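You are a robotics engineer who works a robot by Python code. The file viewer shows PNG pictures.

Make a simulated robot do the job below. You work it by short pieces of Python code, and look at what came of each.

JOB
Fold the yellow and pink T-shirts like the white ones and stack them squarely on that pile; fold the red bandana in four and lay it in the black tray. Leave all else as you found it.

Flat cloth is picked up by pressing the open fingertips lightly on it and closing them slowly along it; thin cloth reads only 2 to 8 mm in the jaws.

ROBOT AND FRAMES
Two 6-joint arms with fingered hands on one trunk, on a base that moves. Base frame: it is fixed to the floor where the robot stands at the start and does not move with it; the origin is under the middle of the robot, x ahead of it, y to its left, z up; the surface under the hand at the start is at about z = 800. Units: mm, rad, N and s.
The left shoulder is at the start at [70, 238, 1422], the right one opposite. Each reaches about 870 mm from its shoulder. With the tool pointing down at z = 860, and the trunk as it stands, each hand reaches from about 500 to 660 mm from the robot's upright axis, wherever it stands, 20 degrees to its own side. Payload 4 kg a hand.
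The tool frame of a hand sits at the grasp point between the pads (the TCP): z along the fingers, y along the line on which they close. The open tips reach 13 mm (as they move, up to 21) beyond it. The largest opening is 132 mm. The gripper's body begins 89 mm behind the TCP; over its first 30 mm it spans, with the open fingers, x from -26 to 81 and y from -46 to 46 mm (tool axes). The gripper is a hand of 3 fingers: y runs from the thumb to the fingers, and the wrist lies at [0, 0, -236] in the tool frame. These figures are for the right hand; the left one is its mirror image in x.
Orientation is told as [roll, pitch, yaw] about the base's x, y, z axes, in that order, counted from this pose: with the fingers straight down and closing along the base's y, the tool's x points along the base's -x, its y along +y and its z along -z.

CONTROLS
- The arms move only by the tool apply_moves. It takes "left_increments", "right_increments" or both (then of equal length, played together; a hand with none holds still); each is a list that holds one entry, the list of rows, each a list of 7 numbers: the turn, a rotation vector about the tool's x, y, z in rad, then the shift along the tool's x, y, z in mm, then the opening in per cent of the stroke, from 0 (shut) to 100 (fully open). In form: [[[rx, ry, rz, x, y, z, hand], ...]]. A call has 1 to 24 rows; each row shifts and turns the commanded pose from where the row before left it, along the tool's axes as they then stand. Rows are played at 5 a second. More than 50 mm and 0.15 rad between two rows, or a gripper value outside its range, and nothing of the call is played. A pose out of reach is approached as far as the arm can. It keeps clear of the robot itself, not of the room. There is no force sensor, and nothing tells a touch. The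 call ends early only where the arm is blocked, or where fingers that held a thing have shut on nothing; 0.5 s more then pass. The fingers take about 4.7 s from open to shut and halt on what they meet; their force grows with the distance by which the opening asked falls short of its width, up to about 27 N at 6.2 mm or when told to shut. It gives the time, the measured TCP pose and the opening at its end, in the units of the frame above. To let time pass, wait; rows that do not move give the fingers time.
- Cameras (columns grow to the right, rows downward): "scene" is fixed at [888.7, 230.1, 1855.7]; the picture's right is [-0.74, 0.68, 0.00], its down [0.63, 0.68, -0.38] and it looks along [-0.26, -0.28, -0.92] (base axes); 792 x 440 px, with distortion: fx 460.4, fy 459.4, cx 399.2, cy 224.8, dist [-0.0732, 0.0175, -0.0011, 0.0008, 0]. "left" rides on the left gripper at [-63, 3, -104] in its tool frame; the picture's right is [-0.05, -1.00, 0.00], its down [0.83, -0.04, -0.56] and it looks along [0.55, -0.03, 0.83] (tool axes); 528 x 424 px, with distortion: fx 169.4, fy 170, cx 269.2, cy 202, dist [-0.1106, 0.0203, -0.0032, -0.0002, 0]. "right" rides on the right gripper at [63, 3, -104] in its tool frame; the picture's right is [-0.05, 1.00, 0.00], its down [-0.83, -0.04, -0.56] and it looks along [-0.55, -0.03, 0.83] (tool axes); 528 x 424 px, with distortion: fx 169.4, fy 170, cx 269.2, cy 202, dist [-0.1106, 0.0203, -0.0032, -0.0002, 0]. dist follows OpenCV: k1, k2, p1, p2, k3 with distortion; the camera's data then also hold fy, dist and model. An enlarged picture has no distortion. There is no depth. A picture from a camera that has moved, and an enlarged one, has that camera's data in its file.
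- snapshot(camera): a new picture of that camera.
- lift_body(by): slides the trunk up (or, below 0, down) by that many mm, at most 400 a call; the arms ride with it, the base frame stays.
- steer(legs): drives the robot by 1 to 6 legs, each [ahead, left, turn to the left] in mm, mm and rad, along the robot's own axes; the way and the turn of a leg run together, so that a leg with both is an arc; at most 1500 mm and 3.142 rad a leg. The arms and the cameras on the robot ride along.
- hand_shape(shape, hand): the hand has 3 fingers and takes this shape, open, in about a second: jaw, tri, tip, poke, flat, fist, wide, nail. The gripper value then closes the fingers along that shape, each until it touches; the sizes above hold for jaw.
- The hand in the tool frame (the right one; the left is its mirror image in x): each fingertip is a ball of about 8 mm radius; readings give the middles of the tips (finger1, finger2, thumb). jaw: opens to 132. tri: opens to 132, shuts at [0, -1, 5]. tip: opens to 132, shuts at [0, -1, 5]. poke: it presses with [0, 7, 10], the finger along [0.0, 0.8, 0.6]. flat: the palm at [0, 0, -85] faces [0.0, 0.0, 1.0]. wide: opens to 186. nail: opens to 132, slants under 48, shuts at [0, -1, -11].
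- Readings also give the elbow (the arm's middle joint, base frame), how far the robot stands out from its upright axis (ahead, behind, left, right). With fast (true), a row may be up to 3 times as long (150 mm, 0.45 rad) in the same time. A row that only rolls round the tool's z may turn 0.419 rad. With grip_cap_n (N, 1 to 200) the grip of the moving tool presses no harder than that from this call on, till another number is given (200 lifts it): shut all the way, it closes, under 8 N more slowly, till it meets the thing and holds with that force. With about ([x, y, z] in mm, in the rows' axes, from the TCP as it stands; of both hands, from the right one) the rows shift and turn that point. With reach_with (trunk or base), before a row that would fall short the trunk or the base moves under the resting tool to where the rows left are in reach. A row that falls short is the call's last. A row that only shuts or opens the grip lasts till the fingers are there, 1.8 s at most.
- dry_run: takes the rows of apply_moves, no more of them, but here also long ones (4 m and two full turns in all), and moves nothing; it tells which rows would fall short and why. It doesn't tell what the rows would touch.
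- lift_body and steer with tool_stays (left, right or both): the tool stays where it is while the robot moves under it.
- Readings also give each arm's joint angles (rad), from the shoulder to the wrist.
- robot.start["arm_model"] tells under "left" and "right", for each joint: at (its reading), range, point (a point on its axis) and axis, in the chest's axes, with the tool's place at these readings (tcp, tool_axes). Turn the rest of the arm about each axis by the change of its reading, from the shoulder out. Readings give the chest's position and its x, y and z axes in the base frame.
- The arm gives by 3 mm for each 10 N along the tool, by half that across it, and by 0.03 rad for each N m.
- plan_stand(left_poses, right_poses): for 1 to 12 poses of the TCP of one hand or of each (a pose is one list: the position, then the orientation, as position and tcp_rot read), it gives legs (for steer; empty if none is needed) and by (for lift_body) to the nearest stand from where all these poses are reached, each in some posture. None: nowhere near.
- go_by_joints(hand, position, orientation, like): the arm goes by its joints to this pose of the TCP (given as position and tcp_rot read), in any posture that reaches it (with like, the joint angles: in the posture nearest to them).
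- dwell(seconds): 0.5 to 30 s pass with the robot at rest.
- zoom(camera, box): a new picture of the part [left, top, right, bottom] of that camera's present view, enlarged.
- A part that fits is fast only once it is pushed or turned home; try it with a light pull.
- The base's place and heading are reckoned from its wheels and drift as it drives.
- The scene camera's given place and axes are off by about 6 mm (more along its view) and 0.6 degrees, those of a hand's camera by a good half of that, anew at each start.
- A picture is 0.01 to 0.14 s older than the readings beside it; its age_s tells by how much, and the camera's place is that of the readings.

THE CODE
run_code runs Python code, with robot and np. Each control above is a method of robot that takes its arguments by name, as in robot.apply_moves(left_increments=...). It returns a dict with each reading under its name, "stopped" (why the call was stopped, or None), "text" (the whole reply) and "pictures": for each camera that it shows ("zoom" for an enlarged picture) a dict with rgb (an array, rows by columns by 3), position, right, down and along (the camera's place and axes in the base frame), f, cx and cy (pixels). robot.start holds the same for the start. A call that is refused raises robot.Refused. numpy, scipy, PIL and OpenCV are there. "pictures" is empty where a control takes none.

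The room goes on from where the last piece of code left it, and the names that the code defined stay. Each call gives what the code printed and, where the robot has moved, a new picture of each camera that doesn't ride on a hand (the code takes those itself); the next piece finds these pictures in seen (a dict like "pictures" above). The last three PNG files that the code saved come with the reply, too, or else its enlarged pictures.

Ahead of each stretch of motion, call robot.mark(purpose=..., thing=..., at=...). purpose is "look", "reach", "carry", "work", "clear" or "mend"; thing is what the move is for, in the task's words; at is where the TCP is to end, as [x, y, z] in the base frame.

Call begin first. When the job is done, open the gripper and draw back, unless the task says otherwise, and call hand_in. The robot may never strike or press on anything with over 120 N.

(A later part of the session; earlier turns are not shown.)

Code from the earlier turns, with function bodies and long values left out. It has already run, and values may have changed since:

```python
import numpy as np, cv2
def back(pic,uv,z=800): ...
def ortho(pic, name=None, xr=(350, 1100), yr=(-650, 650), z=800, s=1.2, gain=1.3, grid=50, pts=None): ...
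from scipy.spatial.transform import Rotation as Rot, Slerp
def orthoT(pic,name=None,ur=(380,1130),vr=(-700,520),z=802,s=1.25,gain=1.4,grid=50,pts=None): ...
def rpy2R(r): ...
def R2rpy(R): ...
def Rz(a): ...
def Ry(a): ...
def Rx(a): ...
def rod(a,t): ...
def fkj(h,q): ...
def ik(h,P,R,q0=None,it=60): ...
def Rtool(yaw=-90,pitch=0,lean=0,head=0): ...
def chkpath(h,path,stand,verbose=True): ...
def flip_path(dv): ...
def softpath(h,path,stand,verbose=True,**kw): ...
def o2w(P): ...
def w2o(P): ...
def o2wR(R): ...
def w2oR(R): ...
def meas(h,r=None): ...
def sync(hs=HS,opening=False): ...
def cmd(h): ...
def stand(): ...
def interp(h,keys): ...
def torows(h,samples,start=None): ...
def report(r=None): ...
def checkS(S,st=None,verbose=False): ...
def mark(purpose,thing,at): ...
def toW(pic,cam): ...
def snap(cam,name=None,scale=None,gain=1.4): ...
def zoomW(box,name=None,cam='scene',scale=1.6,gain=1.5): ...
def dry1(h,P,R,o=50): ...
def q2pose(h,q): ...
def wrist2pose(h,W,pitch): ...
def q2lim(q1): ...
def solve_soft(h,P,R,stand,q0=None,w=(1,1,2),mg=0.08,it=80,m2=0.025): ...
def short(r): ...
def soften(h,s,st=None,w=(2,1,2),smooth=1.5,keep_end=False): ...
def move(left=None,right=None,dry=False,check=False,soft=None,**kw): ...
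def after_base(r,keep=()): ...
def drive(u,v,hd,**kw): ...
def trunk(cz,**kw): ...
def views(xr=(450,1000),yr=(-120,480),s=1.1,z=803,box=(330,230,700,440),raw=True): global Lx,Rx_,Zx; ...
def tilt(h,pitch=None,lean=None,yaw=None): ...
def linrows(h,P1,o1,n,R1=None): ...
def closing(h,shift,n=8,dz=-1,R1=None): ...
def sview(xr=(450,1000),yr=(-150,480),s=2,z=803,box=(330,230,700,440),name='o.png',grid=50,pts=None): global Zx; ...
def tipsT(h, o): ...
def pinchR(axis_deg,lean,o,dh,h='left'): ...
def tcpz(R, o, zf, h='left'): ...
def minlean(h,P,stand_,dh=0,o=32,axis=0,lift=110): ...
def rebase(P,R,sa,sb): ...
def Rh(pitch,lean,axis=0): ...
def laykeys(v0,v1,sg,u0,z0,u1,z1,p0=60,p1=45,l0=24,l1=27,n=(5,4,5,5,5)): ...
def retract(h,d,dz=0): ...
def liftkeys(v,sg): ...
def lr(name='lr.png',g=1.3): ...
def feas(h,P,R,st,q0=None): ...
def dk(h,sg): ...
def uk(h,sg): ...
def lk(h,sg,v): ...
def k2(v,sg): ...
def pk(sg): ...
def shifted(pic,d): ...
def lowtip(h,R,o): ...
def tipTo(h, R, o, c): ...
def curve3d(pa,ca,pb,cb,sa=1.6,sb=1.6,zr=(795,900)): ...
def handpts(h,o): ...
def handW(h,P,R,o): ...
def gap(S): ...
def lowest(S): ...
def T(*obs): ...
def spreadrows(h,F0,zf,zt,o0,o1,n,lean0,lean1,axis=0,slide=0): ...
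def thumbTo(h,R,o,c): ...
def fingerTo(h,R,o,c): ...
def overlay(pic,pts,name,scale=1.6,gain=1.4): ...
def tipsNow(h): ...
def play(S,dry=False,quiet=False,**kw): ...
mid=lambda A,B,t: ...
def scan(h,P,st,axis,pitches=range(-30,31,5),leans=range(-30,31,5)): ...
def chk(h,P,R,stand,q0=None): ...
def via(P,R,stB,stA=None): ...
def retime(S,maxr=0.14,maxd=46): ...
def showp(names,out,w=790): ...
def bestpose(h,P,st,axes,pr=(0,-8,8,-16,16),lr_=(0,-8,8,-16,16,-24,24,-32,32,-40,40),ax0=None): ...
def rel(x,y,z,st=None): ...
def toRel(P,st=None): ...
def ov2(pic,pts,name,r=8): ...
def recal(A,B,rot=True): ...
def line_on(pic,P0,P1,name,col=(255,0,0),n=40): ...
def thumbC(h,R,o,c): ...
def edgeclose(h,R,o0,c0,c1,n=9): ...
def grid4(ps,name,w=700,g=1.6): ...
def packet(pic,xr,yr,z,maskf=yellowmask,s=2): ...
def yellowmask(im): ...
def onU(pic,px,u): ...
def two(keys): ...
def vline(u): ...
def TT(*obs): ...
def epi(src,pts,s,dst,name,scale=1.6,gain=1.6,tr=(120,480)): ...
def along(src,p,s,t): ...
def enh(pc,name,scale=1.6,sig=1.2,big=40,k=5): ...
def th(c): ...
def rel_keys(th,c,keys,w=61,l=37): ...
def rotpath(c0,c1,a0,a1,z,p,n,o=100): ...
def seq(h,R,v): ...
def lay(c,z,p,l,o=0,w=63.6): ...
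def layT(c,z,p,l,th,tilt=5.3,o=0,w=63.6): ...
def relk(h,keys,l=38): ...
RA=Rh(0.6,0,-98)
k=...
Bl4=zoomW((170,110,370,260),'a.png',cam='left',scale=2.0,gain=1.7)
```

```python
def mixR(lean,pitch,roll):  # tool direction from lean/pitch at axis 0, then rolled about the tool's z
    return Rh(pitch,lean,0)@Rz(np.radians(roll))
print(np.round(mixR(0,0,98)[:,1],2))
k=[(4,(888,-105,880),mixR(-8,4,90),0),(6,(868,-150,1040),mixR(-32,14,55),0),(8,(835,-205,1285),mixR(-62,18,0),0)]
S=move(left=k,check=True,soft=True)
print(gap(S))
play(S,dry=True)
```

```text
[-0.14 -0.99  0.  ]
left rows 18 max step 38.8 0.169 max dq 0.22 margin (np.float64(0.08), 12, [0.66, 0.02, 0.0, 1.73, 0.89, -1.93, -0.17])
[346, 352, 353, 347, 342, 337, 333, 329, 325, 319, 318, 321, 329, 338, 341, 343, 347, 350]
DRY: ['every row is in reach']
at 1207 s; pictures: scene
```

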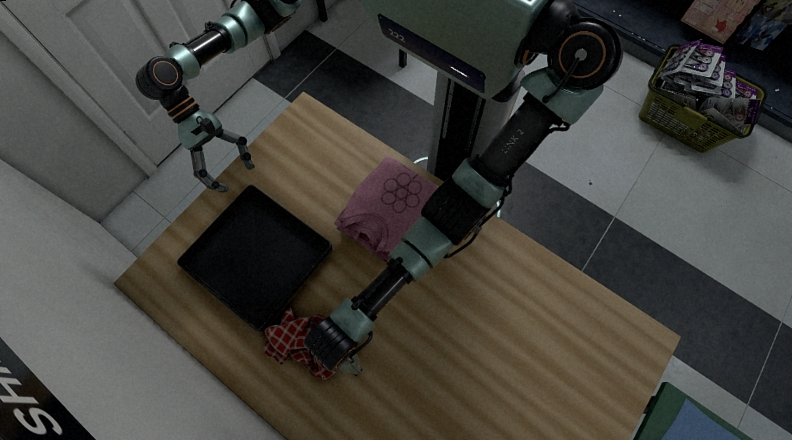

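```python
mark('work','red bandana',(835,-205,1285))
play(S)
robot.dwell(seconds=0.5)
Lx=snap('left');Rx_=snap('right');lr()
Zx=zoomW((180,230,420,420),'z1.png')
print(tipsNow('left'),np.round(Rx_['position']))
```

```text
l [ 834.7 -205.2 1285.6] err [-0.3 -0.2  0.6] rot [-0.  0.  0.] open 4.6 tips [[-11.7, 6.3, 2.5], [12.1, 5.9, 2.6], [0.2, -3.5, 0.9]]
r [ 752.5 -501.7  985.1] err [0.1 0.2 0. ] rot [-0.  0.  0.] open 59.7 tips [[11.8, 38.2, 4.9], [-12.3, 38.0, 6.2], [-0.6, -38.9, 3.9]]
stand [ 281.4 -248.2    0.1 1324.6] t 1211.0 stopped None
[[ 837.88 -212.91 1296.27]
 [ 843.93 -201.85 1276.07]
 [ 831.53 -205.95 1283.96]] [ 735. -530. 1103.]
at 1213 s; pictures: scene, lr.png, z1.png
```

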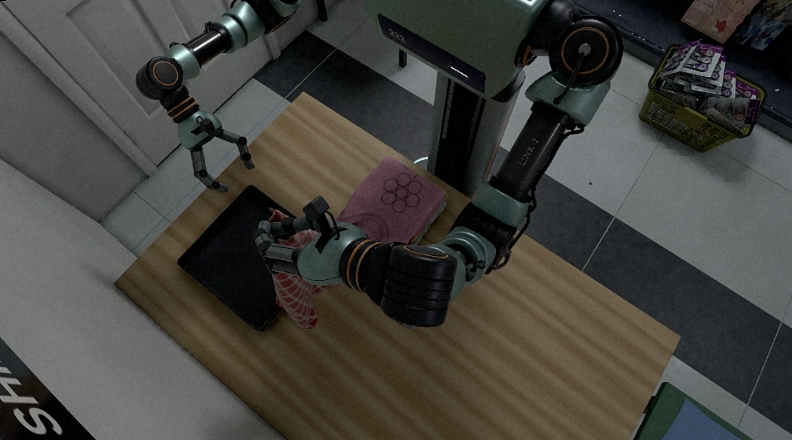

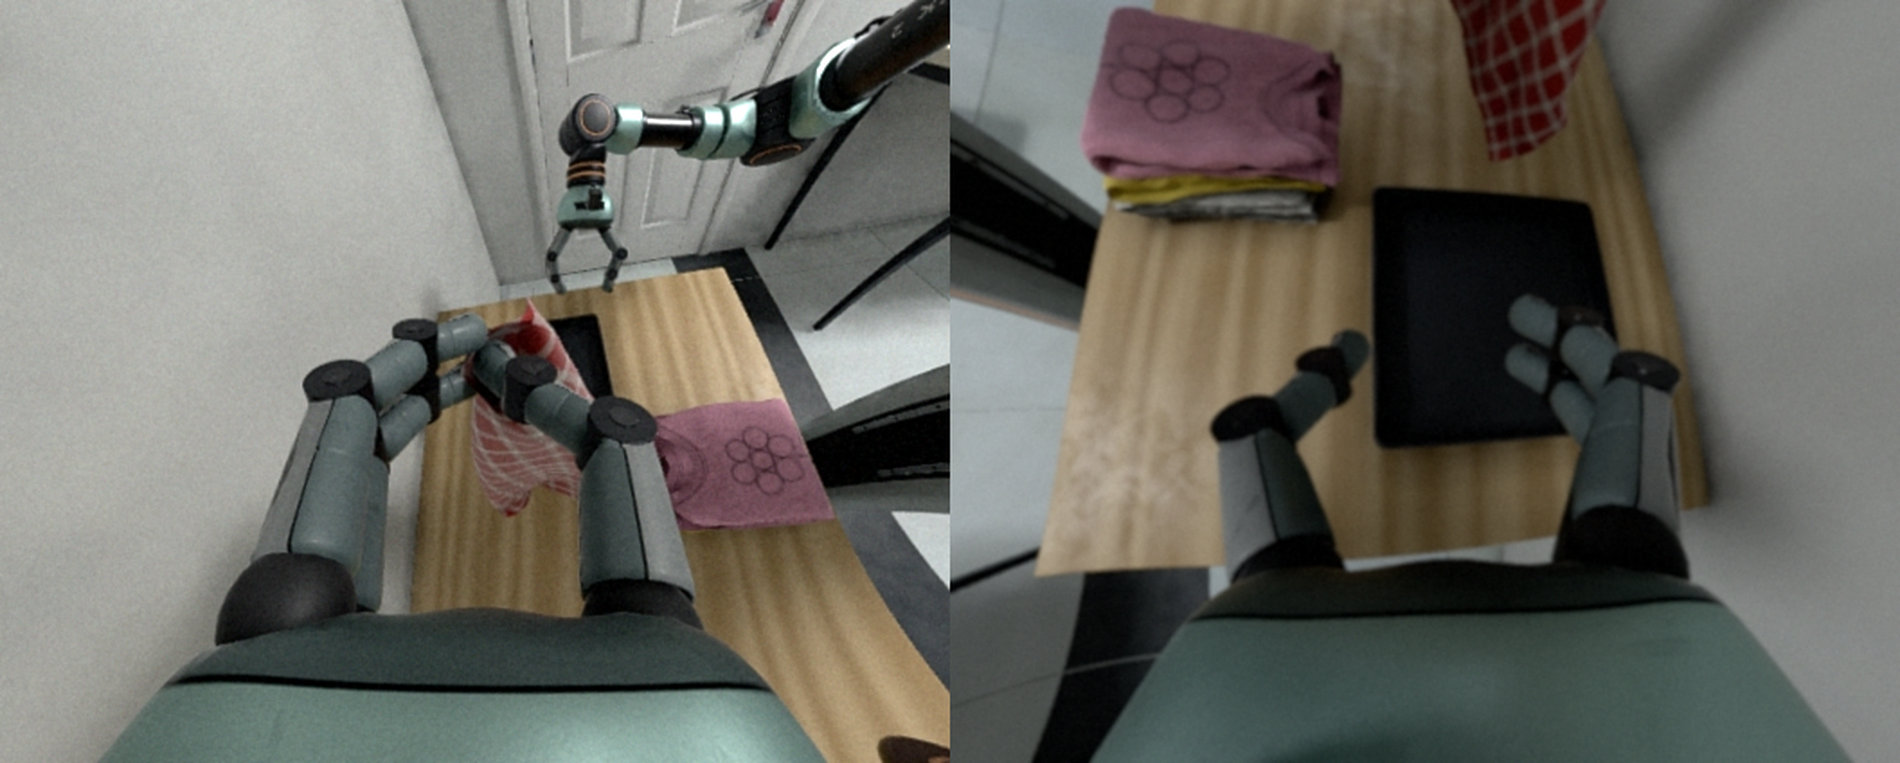

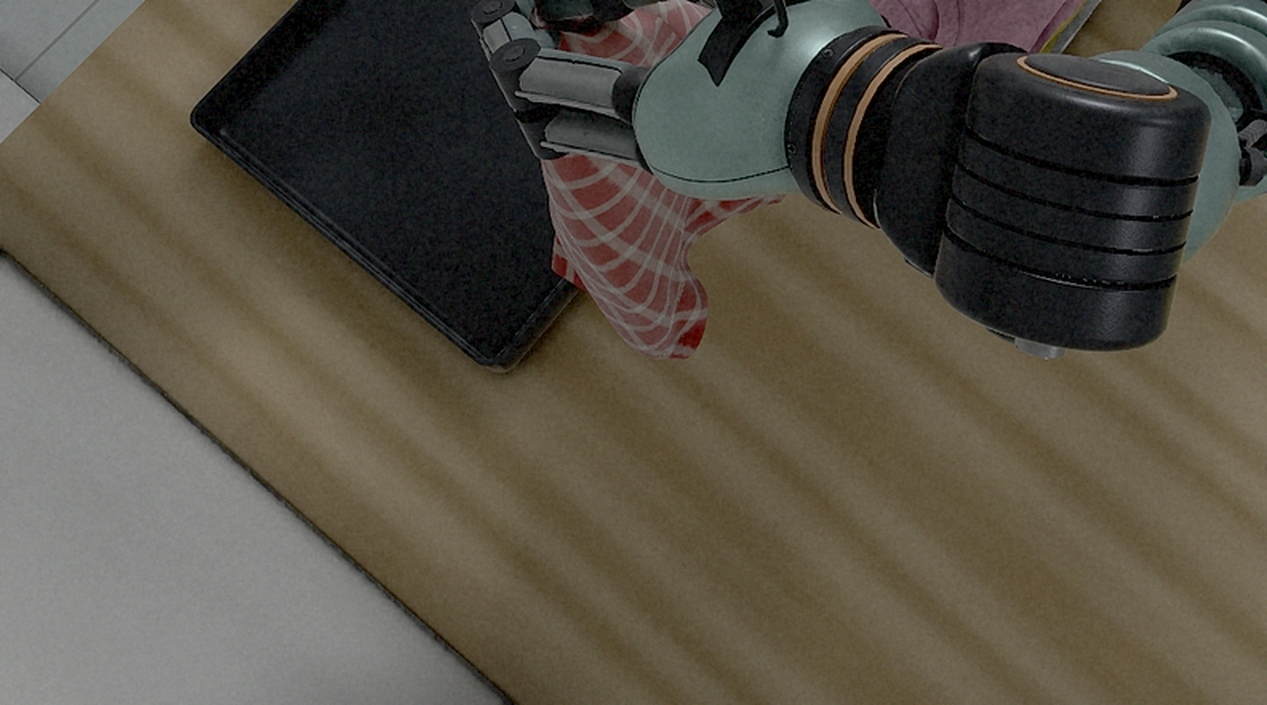

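```python
Rr=Rh(12,76,0)
S=move(right=[(7,(790,-420,985),Rr,70/1.32)],check=True); print(gap(S))
mark('reach','red bandana',(790,-420,985))
play(S)
Lx=snap('left');Rx_=snap('right','r.png')
Zx=zoomW((220,170,400,340),'z1.png')
Bl4=zoomW((220,150,380,310),'a.png',cam='left',scale=1.8,gain=1.5)
print(np.round(Rx_['position']))
```

```text
right rows 7 max step 17.0 0.103 max dq 0.08 margin (np.float64(0.38), 6, [0.29, 0.39, 0.0, 1.32, 1.71, -1.62, -0.17])
[349, 347, 344, 343, 337, 330, 326]
l [ 834.7 -204.7 1285.4] err [-0.3  0.3  0.4] rot [-0.  0.  0.] open 4.6 tips [[-11.7, 6.3, 2.5], [12.1, 5.9, 2.6], [0.2, -3.5, 0.9]]
r [ 789.8 -419.6  985.2] err [-0.2  0.4  0.2] rot [0. 0. 0.] open 69.7 tips [[11.7, 42.4, 4.9], [-10.8, 43.1, 6.1], [0.9, -44.1, 4.0]]
stand [ 281.4 -248.2    0.1 1324.6] t 1215.3 stopped None
[ 775. -505. 1071.]
at 1215 s; pictures: scene, r.png, z1.png, a.png
```

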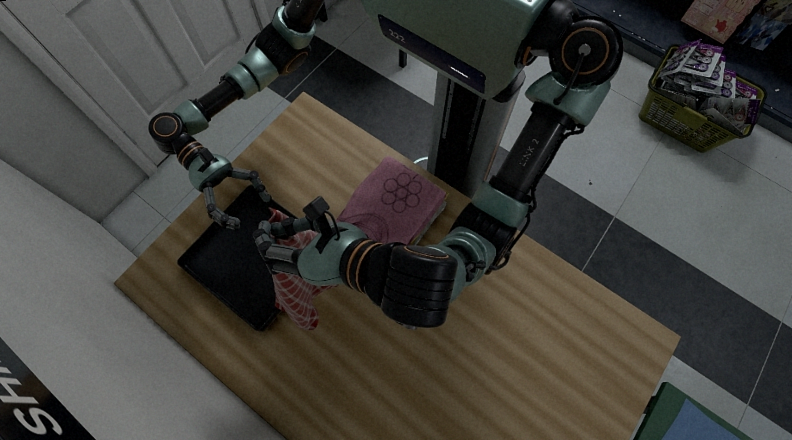

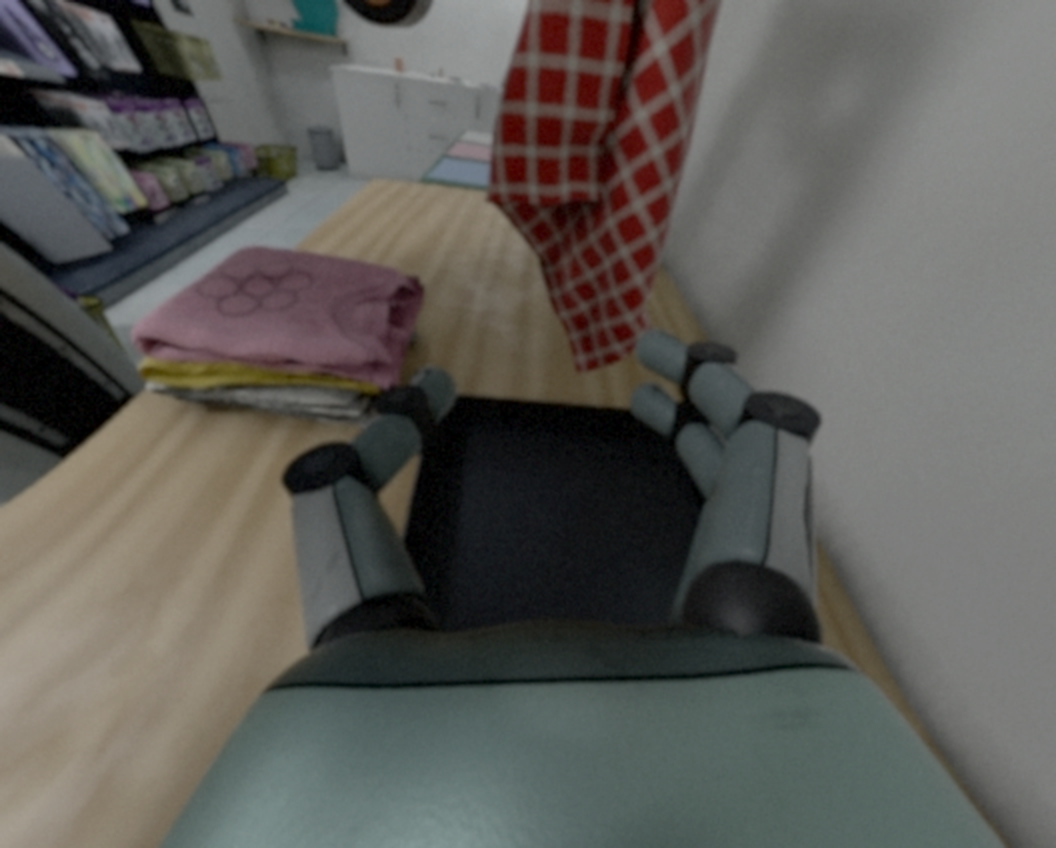

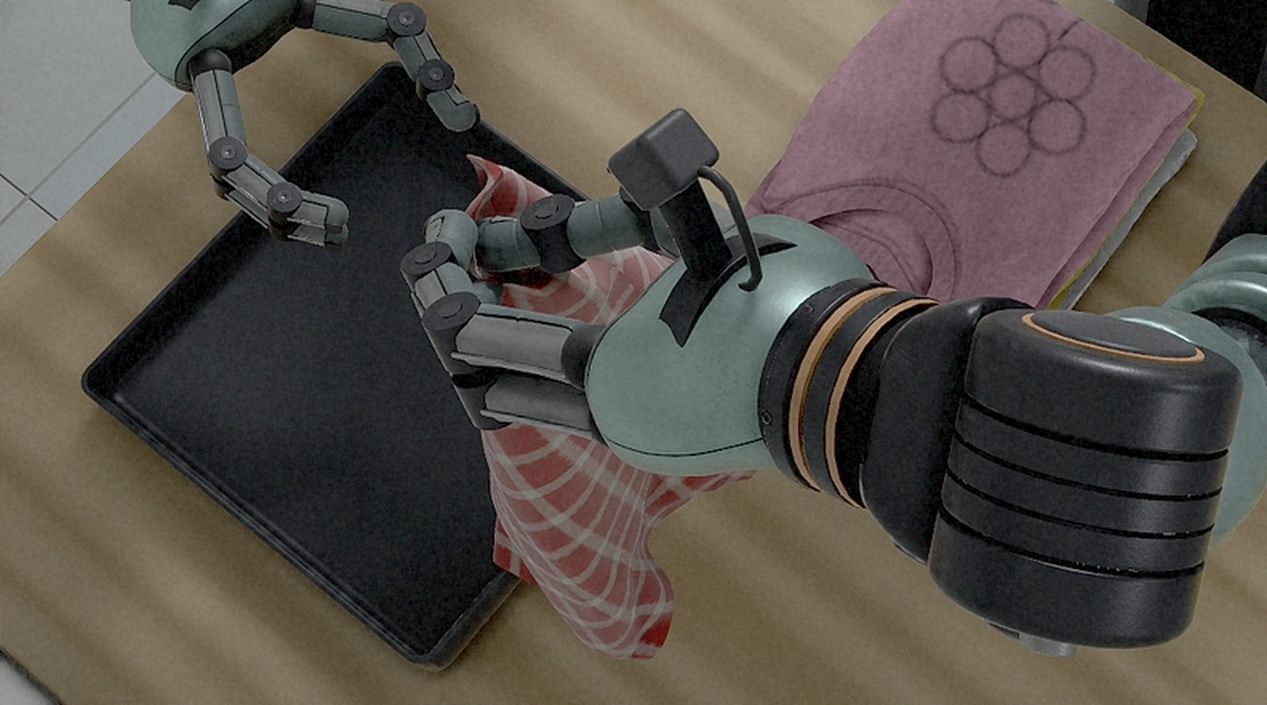

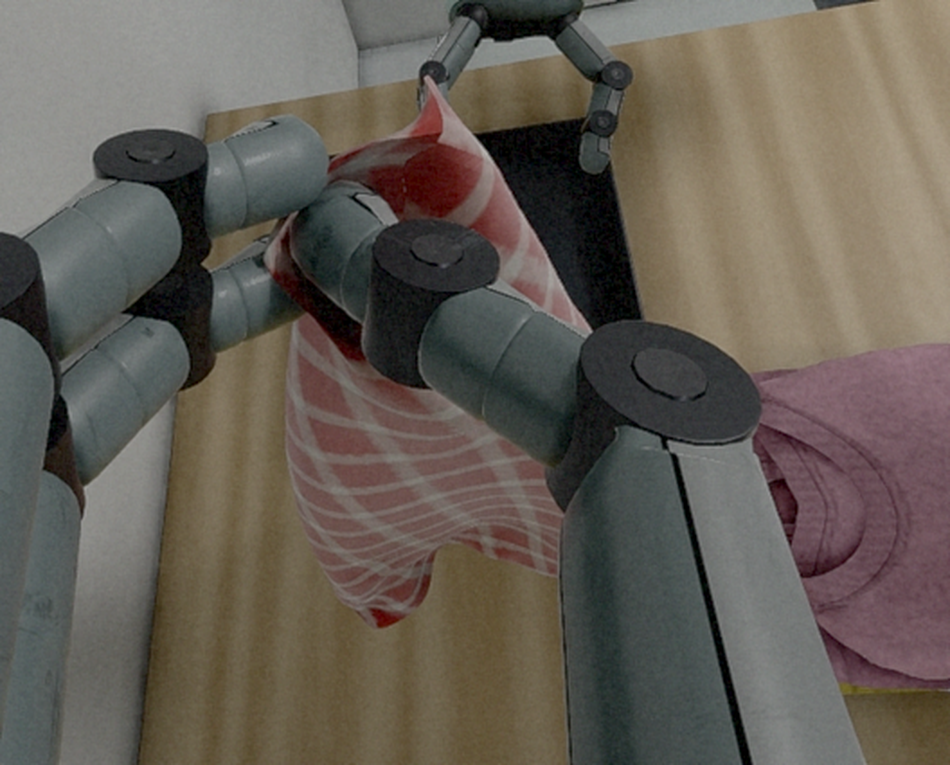

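```python
Br4=zoomW((215,0,385,195),'a.png',cam='right',scale=2.2,gain=1.6)
print(np.round(Br4['along'],2),np.round(Br4['right'],2))
for nm,px in dict(c1=(490,197),c2=(600,203),bottom=(580,372),b2=(635,350)).items():
    d=None
    P=np.array(Rx_['position']); q=back(Rx_,np.array(px)/2,800)[0]; d=(q-P)/np.linalg.norm(q-P)
    print(nm,[np.round(P+d*(v-P[1])/d[1]).tolist() for v in (-280,-240,-200,-160)])
```

```text
[ 0.12  0.68 -0.73] [ 0.99 -0.01  0.16]
c1 [[759.0, -280.0, 1007.0], [756.0, -240.0, 995.0], [753.0, -200.0, 984.0], [750.0, -160.0, 973.0]]
c2 [[826.0, -280.0, 1014.0], [834.0, -240.0, 1004.0], [843.0, -200.0, 994.0], [852.0, -160.0, 983.0]]
bottom [[847.0, -280.0, 876.0], [859.0, -240.0, 842.0], [872.0, -200.0, 807.0], [885.0, -160.0, 772.0]]
b2 [[887.0, -280.0, 908.0], [907.0, -240.0, 879.0], [927.0, -200.0, 849.0], [947.0, -160.0, 820.0]]
at 1215 s; pictures: a.png
```

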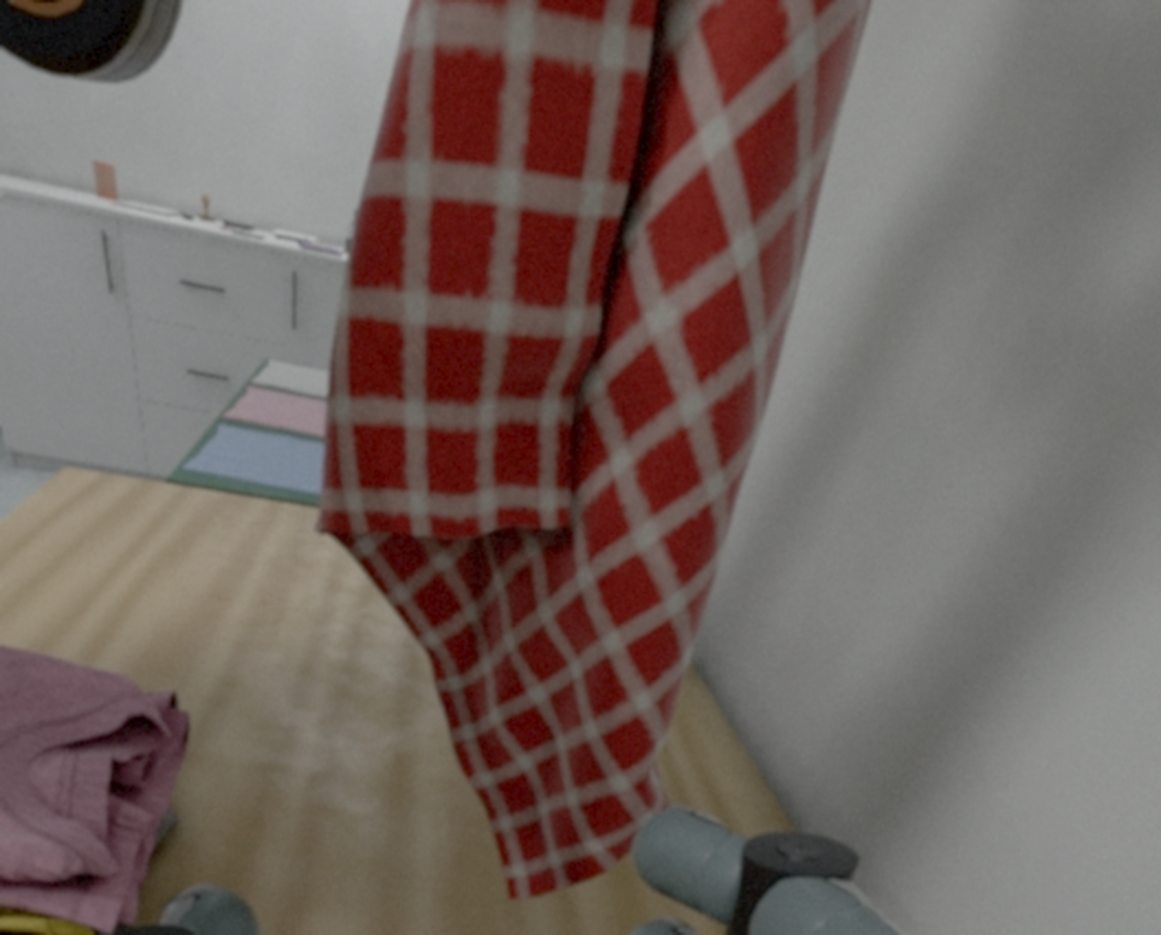

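```python
def pnp(pic,pts,scale,pitch=23.5):
    # pts: list of (i,j,px,py)
    from scipy.optimize import least_squares
    pts=np.array(pts,float); obj=np.c_[pts[:,:2]*pitch,np.zeros(len(pts))]; img=pts[:,2:]/scale
    K=np.array([[pic['f'],0,pic['cx']],[0,pic['f'],pic['cy']],[0,0,1]])
    n,rv,tv,err=cv2.solvePnPGeneric(obj,img,K,None,flags=cv2.SOLVEPNP_IPPE)
    M=np.array([pic['right'],pic['down'],pic['along']]).T; out=[]
    for r,t,e in zip(rv,tv,err):
        Rm=cv2.Rodrigues(r)[0]; W=(M@(Rm@obj.T+t)).T+pic['position']; out.append((W,M@Rm,float(e[0])))
    return out
for nm,pts in dict(panel=[(0,0,548,503),(1,0,487,510),(2,0,420,510),(0,1,550,410),(1,1,487,412),(2,1,414,412),(0,2,582,322),(1,2,497,318),(2,2,413,310)],
  panel_up=[(0,2,582,322),(1,2,497,318),(2,2,413,310),(0,3,597,198),(1,3,510,190),(2,3,418,180),(0,4,613,45),(1,4,520,32),(2,4,424,22)],
  inner=[(0,0,660,320),(1,0,743,248),(0,1,692,410),(1,1,765,355),(-1,1,622,465),(-1,2,645,540),(0,2,715,485),(-1,0,592,385)],
  inner_low=[(-1,2,645,540),(-2,2,585,578),(-1,3,680,600),(-2,3,612,640),(-3,3,570,668),(-3,2,550,608),(-2,4,648,698),(-3,4,595,730)]).items():
    for W,A,e in pnp(Br4,pts,2.2): print(nm,round(e,2),np.round(W[0]),np.round(W.mean(0)),'n',np.round(A[:,2],2),'ex',np.round(A[:,0],2))
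```

```text
panel 2.23 [ 830. -229. 1009.] [ 804. -233. 1030.] n [-0.23  0.97 -0.1 ] ex [-0.97 -0.24 -0.11]
panel 2.85 [ 827. -249. 1012.] [ 803. -234. 1030.] n [ 0.43  0.89 -0.19] ex [-0.9   0.39 -0.21]
panel_up 0.94 [ 823. -242. 1055.] [ 798. -246. 1077.] n [-0.23  0.97 -0.11] ex [-0.97 -0.24 -0.09]
panel_up 1.88 [ 821. -253. 1055.] [ 797. -246. 1076.] n [0.39 0.91 0.15] ex [-0.91  0.41 -0.08]
inner 1.1 [ 845. -248. 1060.] [ 856. -249. 1043.] n [-0.18  0.97 -0.14] ex [0.72 0.23 0.66]
inner 1.66 [ 848. -237. 1058.] [ 856. -247. 1042.] n [ 0.71  0.7  -0.05] ex [ 0.5  -0.46  0.73]
inner_low 1.79 [ 859. -249. 1010.] [ 859. -247.  976.] n [0.64 0.76 0.05] ex [ 0.48 -0.45  0.75]
inner_low 2.27 [ 867. -228. 1003.] [ 859. -249.  978.] n [-0.15  0.78 -0.61] ex [0.78 0.47 0.42]
at 1215 s; pictures: none, as the robot has not moved
```

```python
def Rdir(psi,phi,down=True):
    p,f=np.radians(psi),np.radians(phi)
    z=np.array([np.sin(p)*np.cos(f),np.cos(p)*np.cos(f),np.sin(f)]); y=np.array([np.sin(p)*np.sin(f),np.cos(p)*np.sin(f),-np.cos(f)])
    if not down: y=-y
    return np.array([np.cross(y,z),y,z]).T
st=stand()
for psi in (-20,-10,0,10):
    for phi in (15,25,35):
        for dn in (True,False):
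            q,e,mg=chk('right',np.array([808,-240,1070.]),Rdir(psi,phi,dn),st); print(psi,phi,dn,np.round(q,2),round(e,1),round(mg.min(),2))
```

```text
-20 15 True [ 1.16 -0.05  0.   -0.26  1.58 -1.95  0.95] 0.0 -0.3
-20 15 False [ 0.72 -0.05  0.    0.64  1.74 -1.92 -1.71] 0.0 0.09
-20 25 True [ 0.87 -0.07  0.    0.21  1.81 -1.99  1.21] 0.9 0.02
-20 25 False [ 0.9  -0.07  0.    0.16  1.8  -2.   -1.96] 0.9 0.01
-20 35 True [ 0.73 -0.1   0.    0.39  2.   -2.02  1.33] 22.2 -0.01
-20 35 False [ 0.81 -0.09  0.    0.24  1.98 -2.04 -1.89] 27.0 -0.03
-10 15 True [ 1.3  -0.04  0.   -0.6   1.63 -1.85  0.73] 0.0 -0.64
-10 15 False [ 0.52 -0.04  0.    0.98  1.79 -1.74 -1.6 ] 0.0 0.16
-10 25 True [ 0.55 -0.06  0.    0.79  1.92 -1.78  1.42] 0.0 0.14
-10 25 False [ 0.55 -0.06  0.    0.79  1.92 -1.78 -1.72] 0.0 0.14
-10 35 True [ 0.97 -0.09  0.   -0.15  1.95 -2.01  0.94] 0.0 -0.18
-10 35 False [ 0.64 -0.09  0.    0.52  2.04 -1.87 -1.87] 0.0 0.13
0 15 True [ 0.36 -0.04  0.    1.21  1.8  -1.55  1.57] 0.0 0.12
0 15 False [ 0.36 -0.04  0.    1.21  1.8  -1.55 -1.57] 0.0 0.12
0 25 True [ 0.38 -0.06  0.    1.05  1.95 -1.6   1.44] 0.0 0.1
0 25 False [ 0.38 -0.06  0.    1.05  1.95 -1.6  -1.7 ] 0.0 0.1
0 35 True [ 0.44 -0.09  0.    0.85  2.09 -1.68  1.31] 0.0 0.08
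0 35 False [ 0.44 -0.09  0.    0.85  2.09 -1.68 -1.84] 0.0 0.08
10 15 True [ 0.22 -0.05  0.    1.4   1.78 -1.38  1.58] 0.0 0.11
10 15 False [ 0.22 -0.05  0.    1.4   1.78 -1.38 -1.56] 0.0 0.11
10 25 True [ 0.25 -0.08  0.    1.25  1.95 -1.42  1.42] 0.0 0.08
10 25 False [ 0.25 -0.08  0.    1.25  1.95 -1.42 -1.72] 0.0 0.08
10 35 True [ 0.29 -0.11  0.    1.06  2.11 -1.51  1.27] 0.0 0.05
10 35 False [ 0.3  -0.11  0.    1.06  2.11 -1.51 -1.88] 0.0 0.05
at 1215 s; pictures: none, as the robot has not moved
```

```python
def fingC(h,R,o,c): return np.array(c,float)-(tipsT(h,o)@R.T)[:2].mean(0)
RD=Rdir(-4,22)
P=fingC('right',RD,50,(805,-285,1015))
S=move(right=[(13,P,RD,50/1.32)],left=[(13,(835,-205,1330),None,0)],check=True); print(gap(S),lowest(S))
mark('reach','red bandana',P)
play(S)
Rx_=snap('right','r.png')
Br5=zoomW((120,30,400,260),'a.png',cam='right',scale=2.2,gain=1.6)
print(np.round(Rx_['position']),tipsNow('right'))
```

```text
left rows 13 max step 4.6 0.0 max dq 0.01 margin (np.float64(0.1), 11, [0.96, 0.04, 0.0, 1.7, 1.26, -1.9, 0.72])
right rows 13 max step 13.5 0.206 max dq 0.16 margin (np.float64(0.15), 7, [0.52, 0.16, 0.0, 0.87, 1.84, -1.86, 0.85])
[325, 323, 321, 320, 311, 298, 286, 276, 267, 261, 256, 253, 252] {'left': [1270, 1273, 1276, 1280, 1284, 1289, 1294, 1298, 1302, 1306, 1309, 1312, 1313], 'right': [972, 972, 971, 967, 958, 947, 934, 922, 912, 904, 899, 895, 893]}
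l [ 834.4 -204.8 1330. ] err [-0.6  0.2  0. ] rot [-0.  0.  0.] open 4.6 tips [[-11.7, 6.3, 2.5], [12.1, 5.9, 2.6], [0.2, -3.5, 0.9]]
r [ 805.7 -302.3 1043.9] err [-0.5 -0.2  0. ] rot [-0. -0.  0.] open 50.0 tips [[11.9, 33.0, 5.2], [-12.2, 33.4, 4.3], [0.0, -33.7, 4.1]]
stand [ 281.4 -248.2    0.1 1324.6] t 1219.7 stopped None
[ 875. -392. 1004.] [[ 816.42 -284.4  1015.21]
 [ 792.44 -286.81 1014.46]
 [ 806.29 -310.97 1076.71]]
at 1220 s; pictures: scene, r.png, a.png
```

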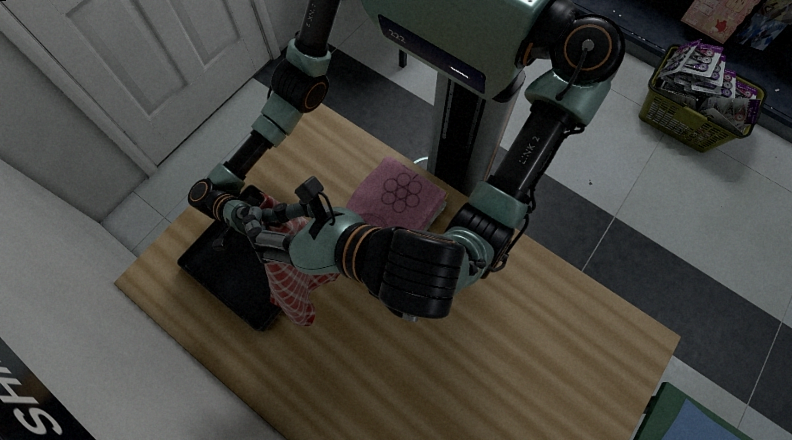

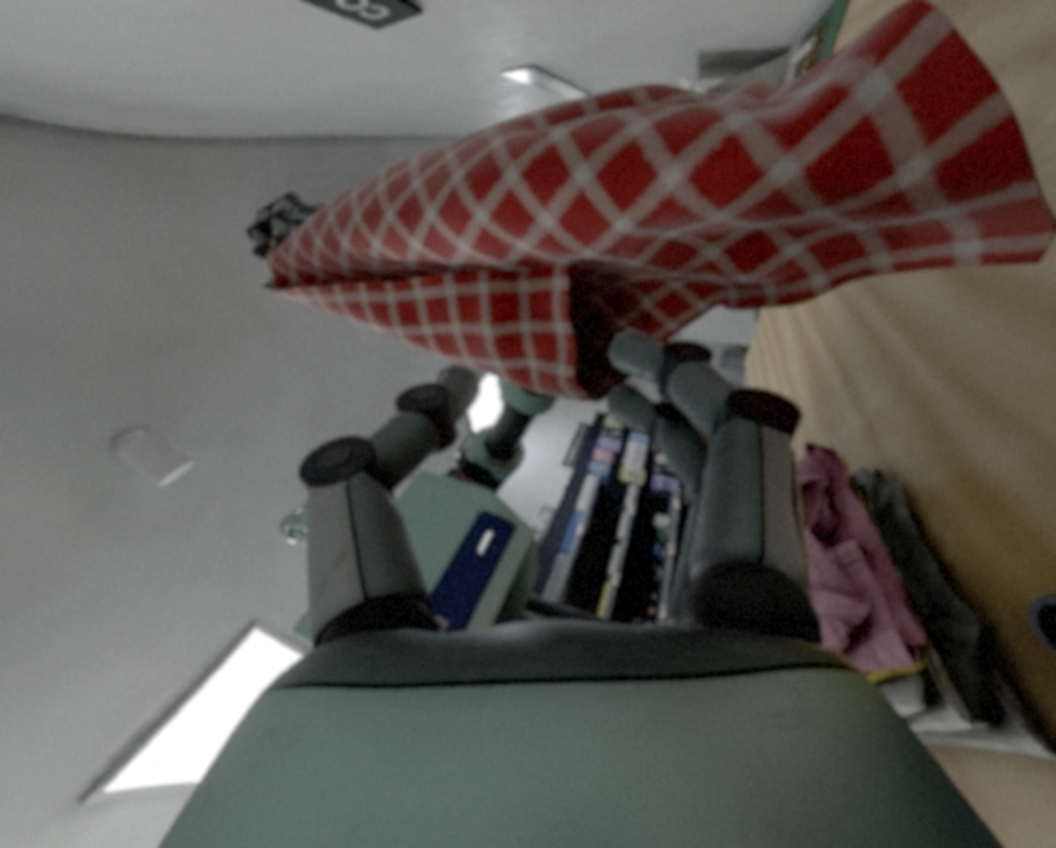

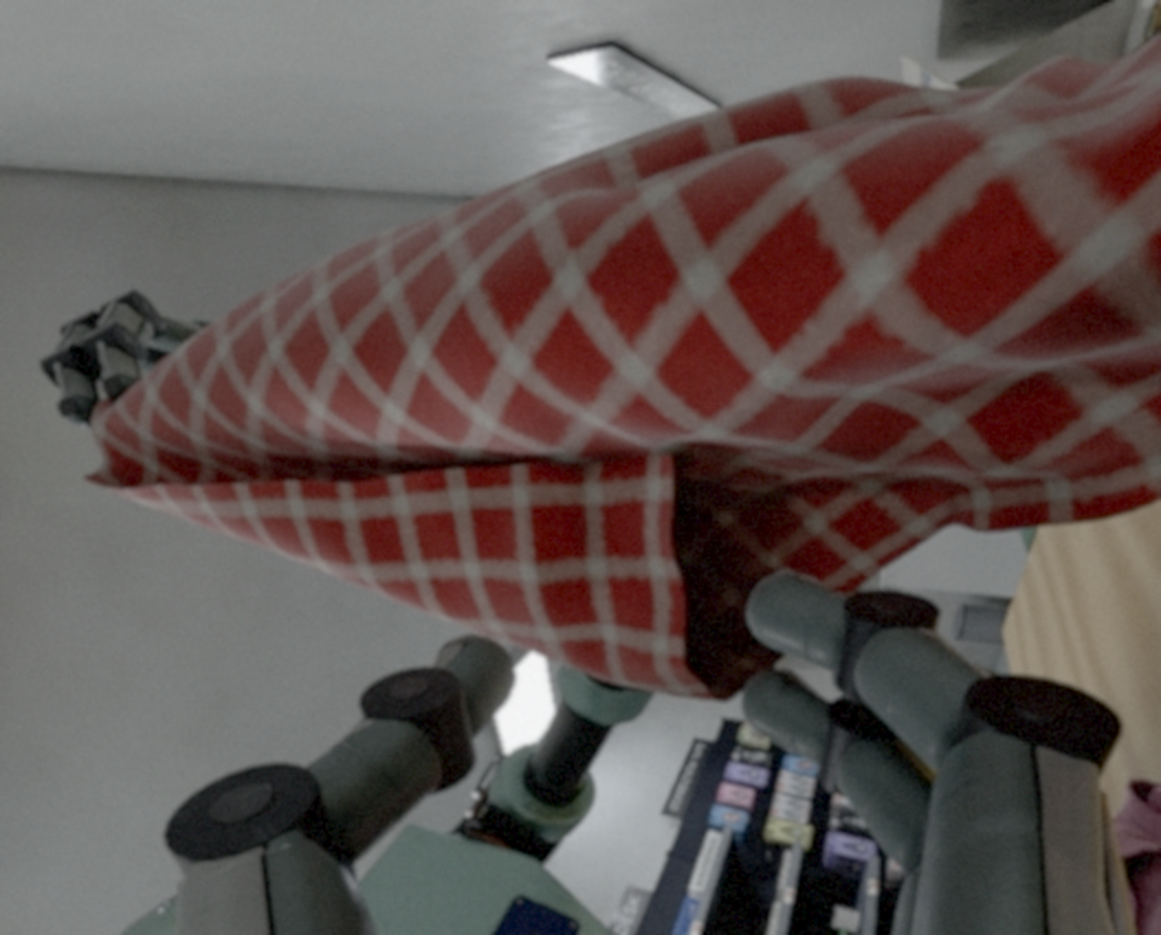

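```python
B4=dict(Br4); B4['position']=np.array(Br4['position'])+[0,0,44.6]
for nm,a,b in [('D',(572,530),(675,452)),('x00',(548,503),(655,492)),('x10',(487,510),(660,572)),('x20',(420,510),(668,640)),('x01',(550,410),(592,490)),('x02',(582,322),(523,497)),('c1',(320,528),(722,697)),('in',(585,578),(850,455)),('lobe',(660,320),(640,372)),('lobe2',(622,465),(775,378))]:
    print(nm,end=' '); TT((B4,a,2.2),(Br5,b,2.2))
for W,A,e in pnp(Br5,[(0,0,655,492),(1,0,660,572),(2,0,668,640),(0,1,592,490),(1,1,598,568),(2,1,608,637),(0,2,523,497),(1,2,532,572),(2,2,548,632)],2.2): print(round(e,2),np.round(W[:3]).tolist(),'n',np.round(A[:,2],2))
```

```text
D [ 835. -247. 1051.] [[-1.5, 1.0], [-1.5, -1.8]]
x00 [ 825. -246. 1057.] [[-1.8, 1.3], [-1.7, -1.9]]
x10 [ 806. -253. 1053.] [[-1.1, 1.0], [-1.1, -1.2]]
x20 [ 785. -254. 1051.] [[-0.4, 0.5], [-0.4, -0.5]]
x01 [ 821. -237. 1079.] [[-1.3, 1.0], [-1.1, -1.2]]
x02 [ 821. -244. 1098.] [[-4.3, 3.0], [-3.3, -3.4]]
c1 [ 754. -238. 1038.] [[0.9, -1.2], [1.0, 1.1]]
in [ 840. -237. 1023.] [[-13.7, 15.5], [-22.7, -17.3]]
lobe [ 850. -186. 1091.] [[-17.7, 14.4], [-15.0, -14.5]]
lobe2 [ 850. -194. 1049.] [[-16.6, 16.0], [-19.6, -16.8]]
1.13 [[817.0, -226.0, 1062.0], [794.0, -229.0, 1060.0], [771.0, -233.0, 1058.0]] n [-0.16  0.98 -0.07]
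2.12 [[804.0, -198.0, 1074.0], [786.0, -211.0, 1067.0], [767.0, -224.0, 1060.0]] n [-0.55  0.39  0.74]
at 1220 s; pictures: none, as the robot has not moved
```

```python
RD=Rdir(2,34)
k=[(4,fingC('right',RD,50,(802,-256,1024)),RD,None),(4,fingC('right',RD,50,(802,-231,1068)),RD,None)]
S=move(right=k,check=True); print(gap(S),lowest(S))
mark('reach','red bandana',k[-1][1])
play(S)
Br5=zoomW((190,100,390,260),'a.png',cam='right',scale=2.2,gain=2.0)
print(tipsNow('right'))
```

```text
right rows 8 max step 15.9 0.079 max dq 0.08 margin (np.float64(0.09), 7, [0.34, -0.07, 0.0, 1.09, 2.1, -1.59, 1.41])
[251, 250, 248, 244, 235, 220, 204, 195] {'right': [884, 870, 859, 855, 862, 876, 890, 899]}
l [ 834.4 -204.2 1329.9] err [-0.6  0.8 -0.1] rot [-0.  0.  0.] open 4.6 tips [[-11.7, 6.3, 2.5], [12.1, 5.9, 2.6], [0.2, -3.5, 0.9]]
r [ 800.4 -253.4 1092.7] err [-0.8  0.4  0. ] rot [-0. -0.  0.] open 50.0 tips [[11.9, 33.0, 5.2], [-12.2, 33.4, 4.3], [0.0, -33.7, 4.1]]
stand [ 281.4 -248.2    0.1 1324.5] t 1221.8 stopped None
[[ 813.11 -231.01 1068.27]
 [ 789.01 -230.79 1067.34]
 [ 799.81 -268.76 1122.95]]
at 1222 s; pictures: scene, a.png
```

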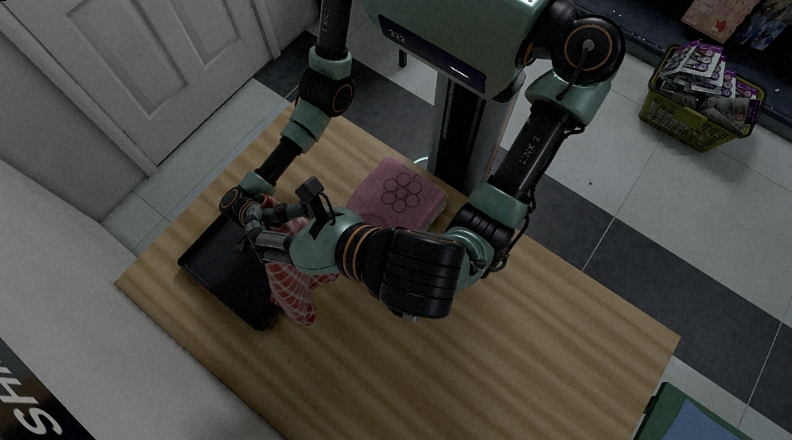

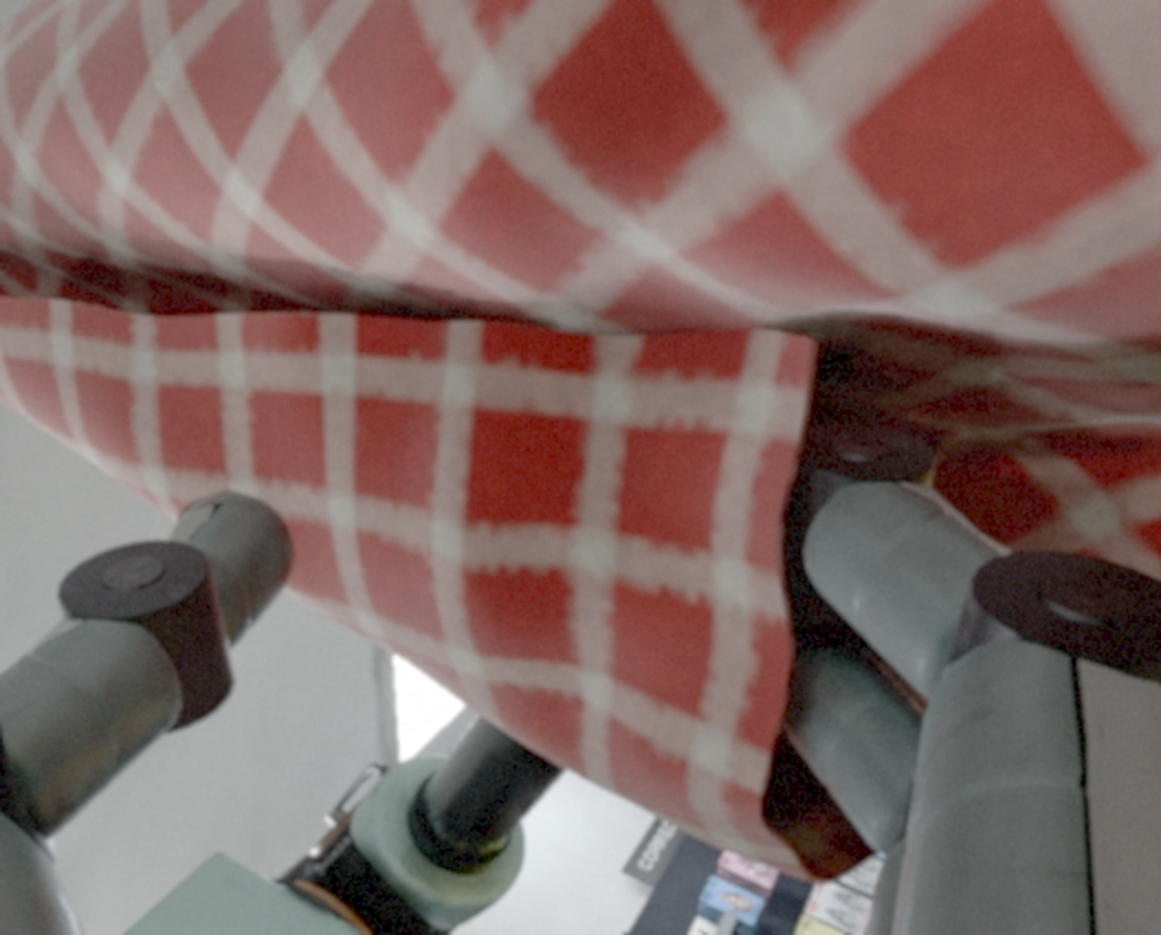

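```python
n=10; rows=[]
for t in np.arange(1,n+1)/n:
    o=50*(1-t); rows.append((fingC('right',RD,o,(802+4*t,-231-7*t,1068-7*t)),RD,o/1.32))
rows+=[rows[-1]]*2
S={'right':rows}; checkS(S)
mark('reach','red bandana',rows[-1][0])
play(S)
Br5=zoomW((190,100,390,260),'a.png',cam='right',scale=2.2,gain=2.0)
print(tipsNow('right'))
```

```text
right rows 12 max step 2.9 0.0 max dq 0.02 margin (np.float64(0.09), 11, [0.39, -0.08, 0.0, 0.91, 2.09, -1.64, 1.31])
l [ 834.3 -204.4 1329.8] err [-0.7  0.6 -0.2] rot [-0.  0.  0.] open 4.6 tips [[-11.7, 6.3, 2.5], [12.1, 5.9, 2.6], [0.2, -3.5, 0.9]]
r [ 804.7 -246.6 1065.5] err [-1.   0.2  0.6] rot [-0. -0.  0.] open 6.2 tips [[12.6, 6.1, 3.2], [-12.0, 8.0, 2.5], [-0.5, -1.9, -0.8]]
stand [ 281.4 -248.2    0.1 1324.6] t 1224.7 stopped None
[[ 817.48 -240.89 1062.28]
 [ 792.92 -239.65 1060.21]
 [ 804.13 -248.27 1066.63]]
at 1225 s; pictures: scene, a.png
```

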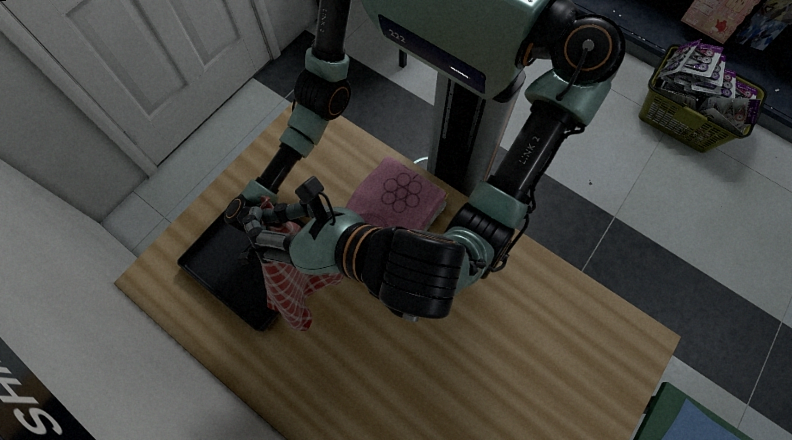

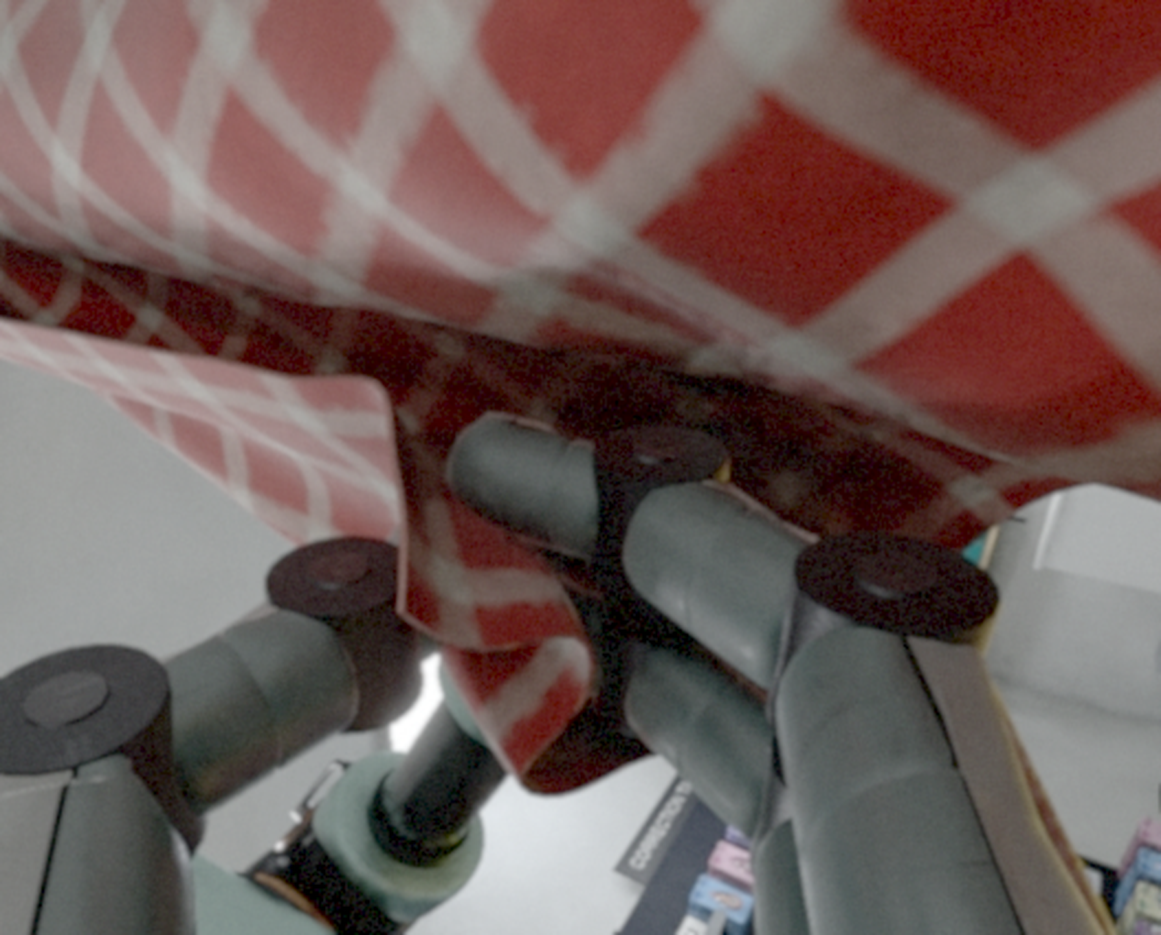

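```python
RL=mixR(-45,25,-150); RR=Rh(20,48,0)
kl=[(10,(828,-150,1275),mixR(-56,22,-75),0),(10,(815,-118,1180),RL,0)]
Rm=Slerp([0,1],Rot.from_matrix([cmd('right')[1],RR]))(0.5).as_matrix()
kr=[(10,(795,-335,1105),Rm,0),(10,(815,-378,1180),RR,0)]
S=move(left=kl,right=kr,check=True); print(gap(S),lowest(S))
print([round(np.linalg.norm(a[0]-b[0])) for a,b in zip(S['left'],S['right'])])
play(S,dry=True)
```

```text
left rows 20 max step 12.6 0.162 max dq 0.15 margin (np.float64(-0.1), 19, [0.59, 0.27, 0.0, 1.98, 1.14, -1.87, 3.1])
right rows 20 max step 11.9 0.14 max dq 0.07 margin (np.float64(0.11), 0, [0.41, -0.06, 0.0, 0.92, 2.07, -1.66, 1.29])
[232, 228, 224, 221, 219, 219, 220, 221, 220, 220, 217, 215, 212, 210, 209, 210, 213, 218, 222, 225] {'left': [1310, 1305, 1299, 1293, 1286, 1279, 1271, 1264, 1257, 1250, 1242, 1232, 1222, 1211, 1201, 1190, 1179, 1169, 1162, 1157], 'right': [879, 890, 906, 926, 948, 973, 998, 1023, 1047, 1065, 1077, 1091, 1104, 1114, 1125, 1135, 1145, 1153, 1160, 1164]}
[267, 263, 260, 257, 254, 253, 253, 254, 254, 253, 251, 249, 246, 245, 245, 246, 250, 253, 257, 260]
DRY: ['left hand would fall short: row 20, 21 (row 20: joint 6 at its end (1 is at the shoulder); short by 3.0 mm and 0.052 rad; another posture of the arm reaches the last pose; with reach_with the robot looks for a place from which the rows are in reach)']
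at 1226 s; pictures: scene
```

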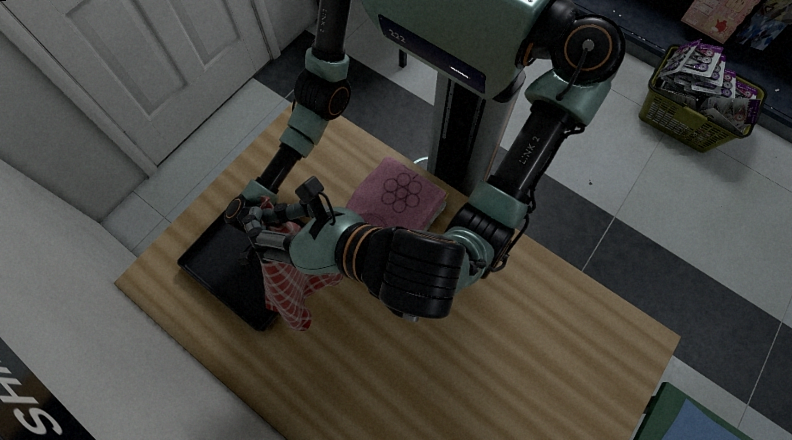

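```python
RL=mixR(-45,25,-135)
kl=[(9,(828,-150,1275),mixR(-56,22,-68),0),(9,(815,-116,1180),RL,0)]
kr=[(9,(795,-338,1105),Rm,0),(9,(815,-380,1180),RR,0)]
S=move(left=kl,right=kr,check=True)
mark('work','red bandana',(815,-380,1180))
play(S)
Lx=snap('left');Rx_=snap('right');lr()
Zx=zoomW((180,150,440,360),'z1.png')
print(tipsNow('left'),tipsNow('right'))
```

```text
left rows 18 max step 14.1 0.161 max dq 0.15 margin (np.float64(0.11), 5, [0.88, 0.15, 0.0, 1.77, 1.3, -1.9, 1.44])
right rows 18 max step 13.6 0.157 max dq 0.08 margin (np.float64(0.11), 0, [0.41, -0.06, 0.0, 0.93, 2.07, -1.66, 1.28])
l [ 814.6 -115.7 1180.4] err [-0.4  0.3  0.4] rot [-0.  0. -0.] open 4.3 tips [[-11.7, 6.3, 2.5], [11.5, 5.2, 2.8], [0.2, -3.5, 0.9]]
r [ 814.1 -380.6 1180.1] err [-0.9 -0.6  0.1] rot [-0.  0.  0.] open 2.7 tips [[12.1, 5.5, 3.1], [-11.7, 7.8, 2.6], [-0.1, 0.8, -1.1]]
stand [ 281.4 -248.2    0.1 1324.6] t 1230.3 stopped None
[[ 822.57 -108.54 1172.21]
 [ 803.37 -120.87 1176.52]
 [ 816.18 -118.22 1182.49]] [[ 816.87 -370.18 1188.47]
 [ 824.98 -386.48 1172.95]
 [ 814.61 -381.48 1181.  ]]
at 1232 s; pictures: scene, lr.png, z1.png
```

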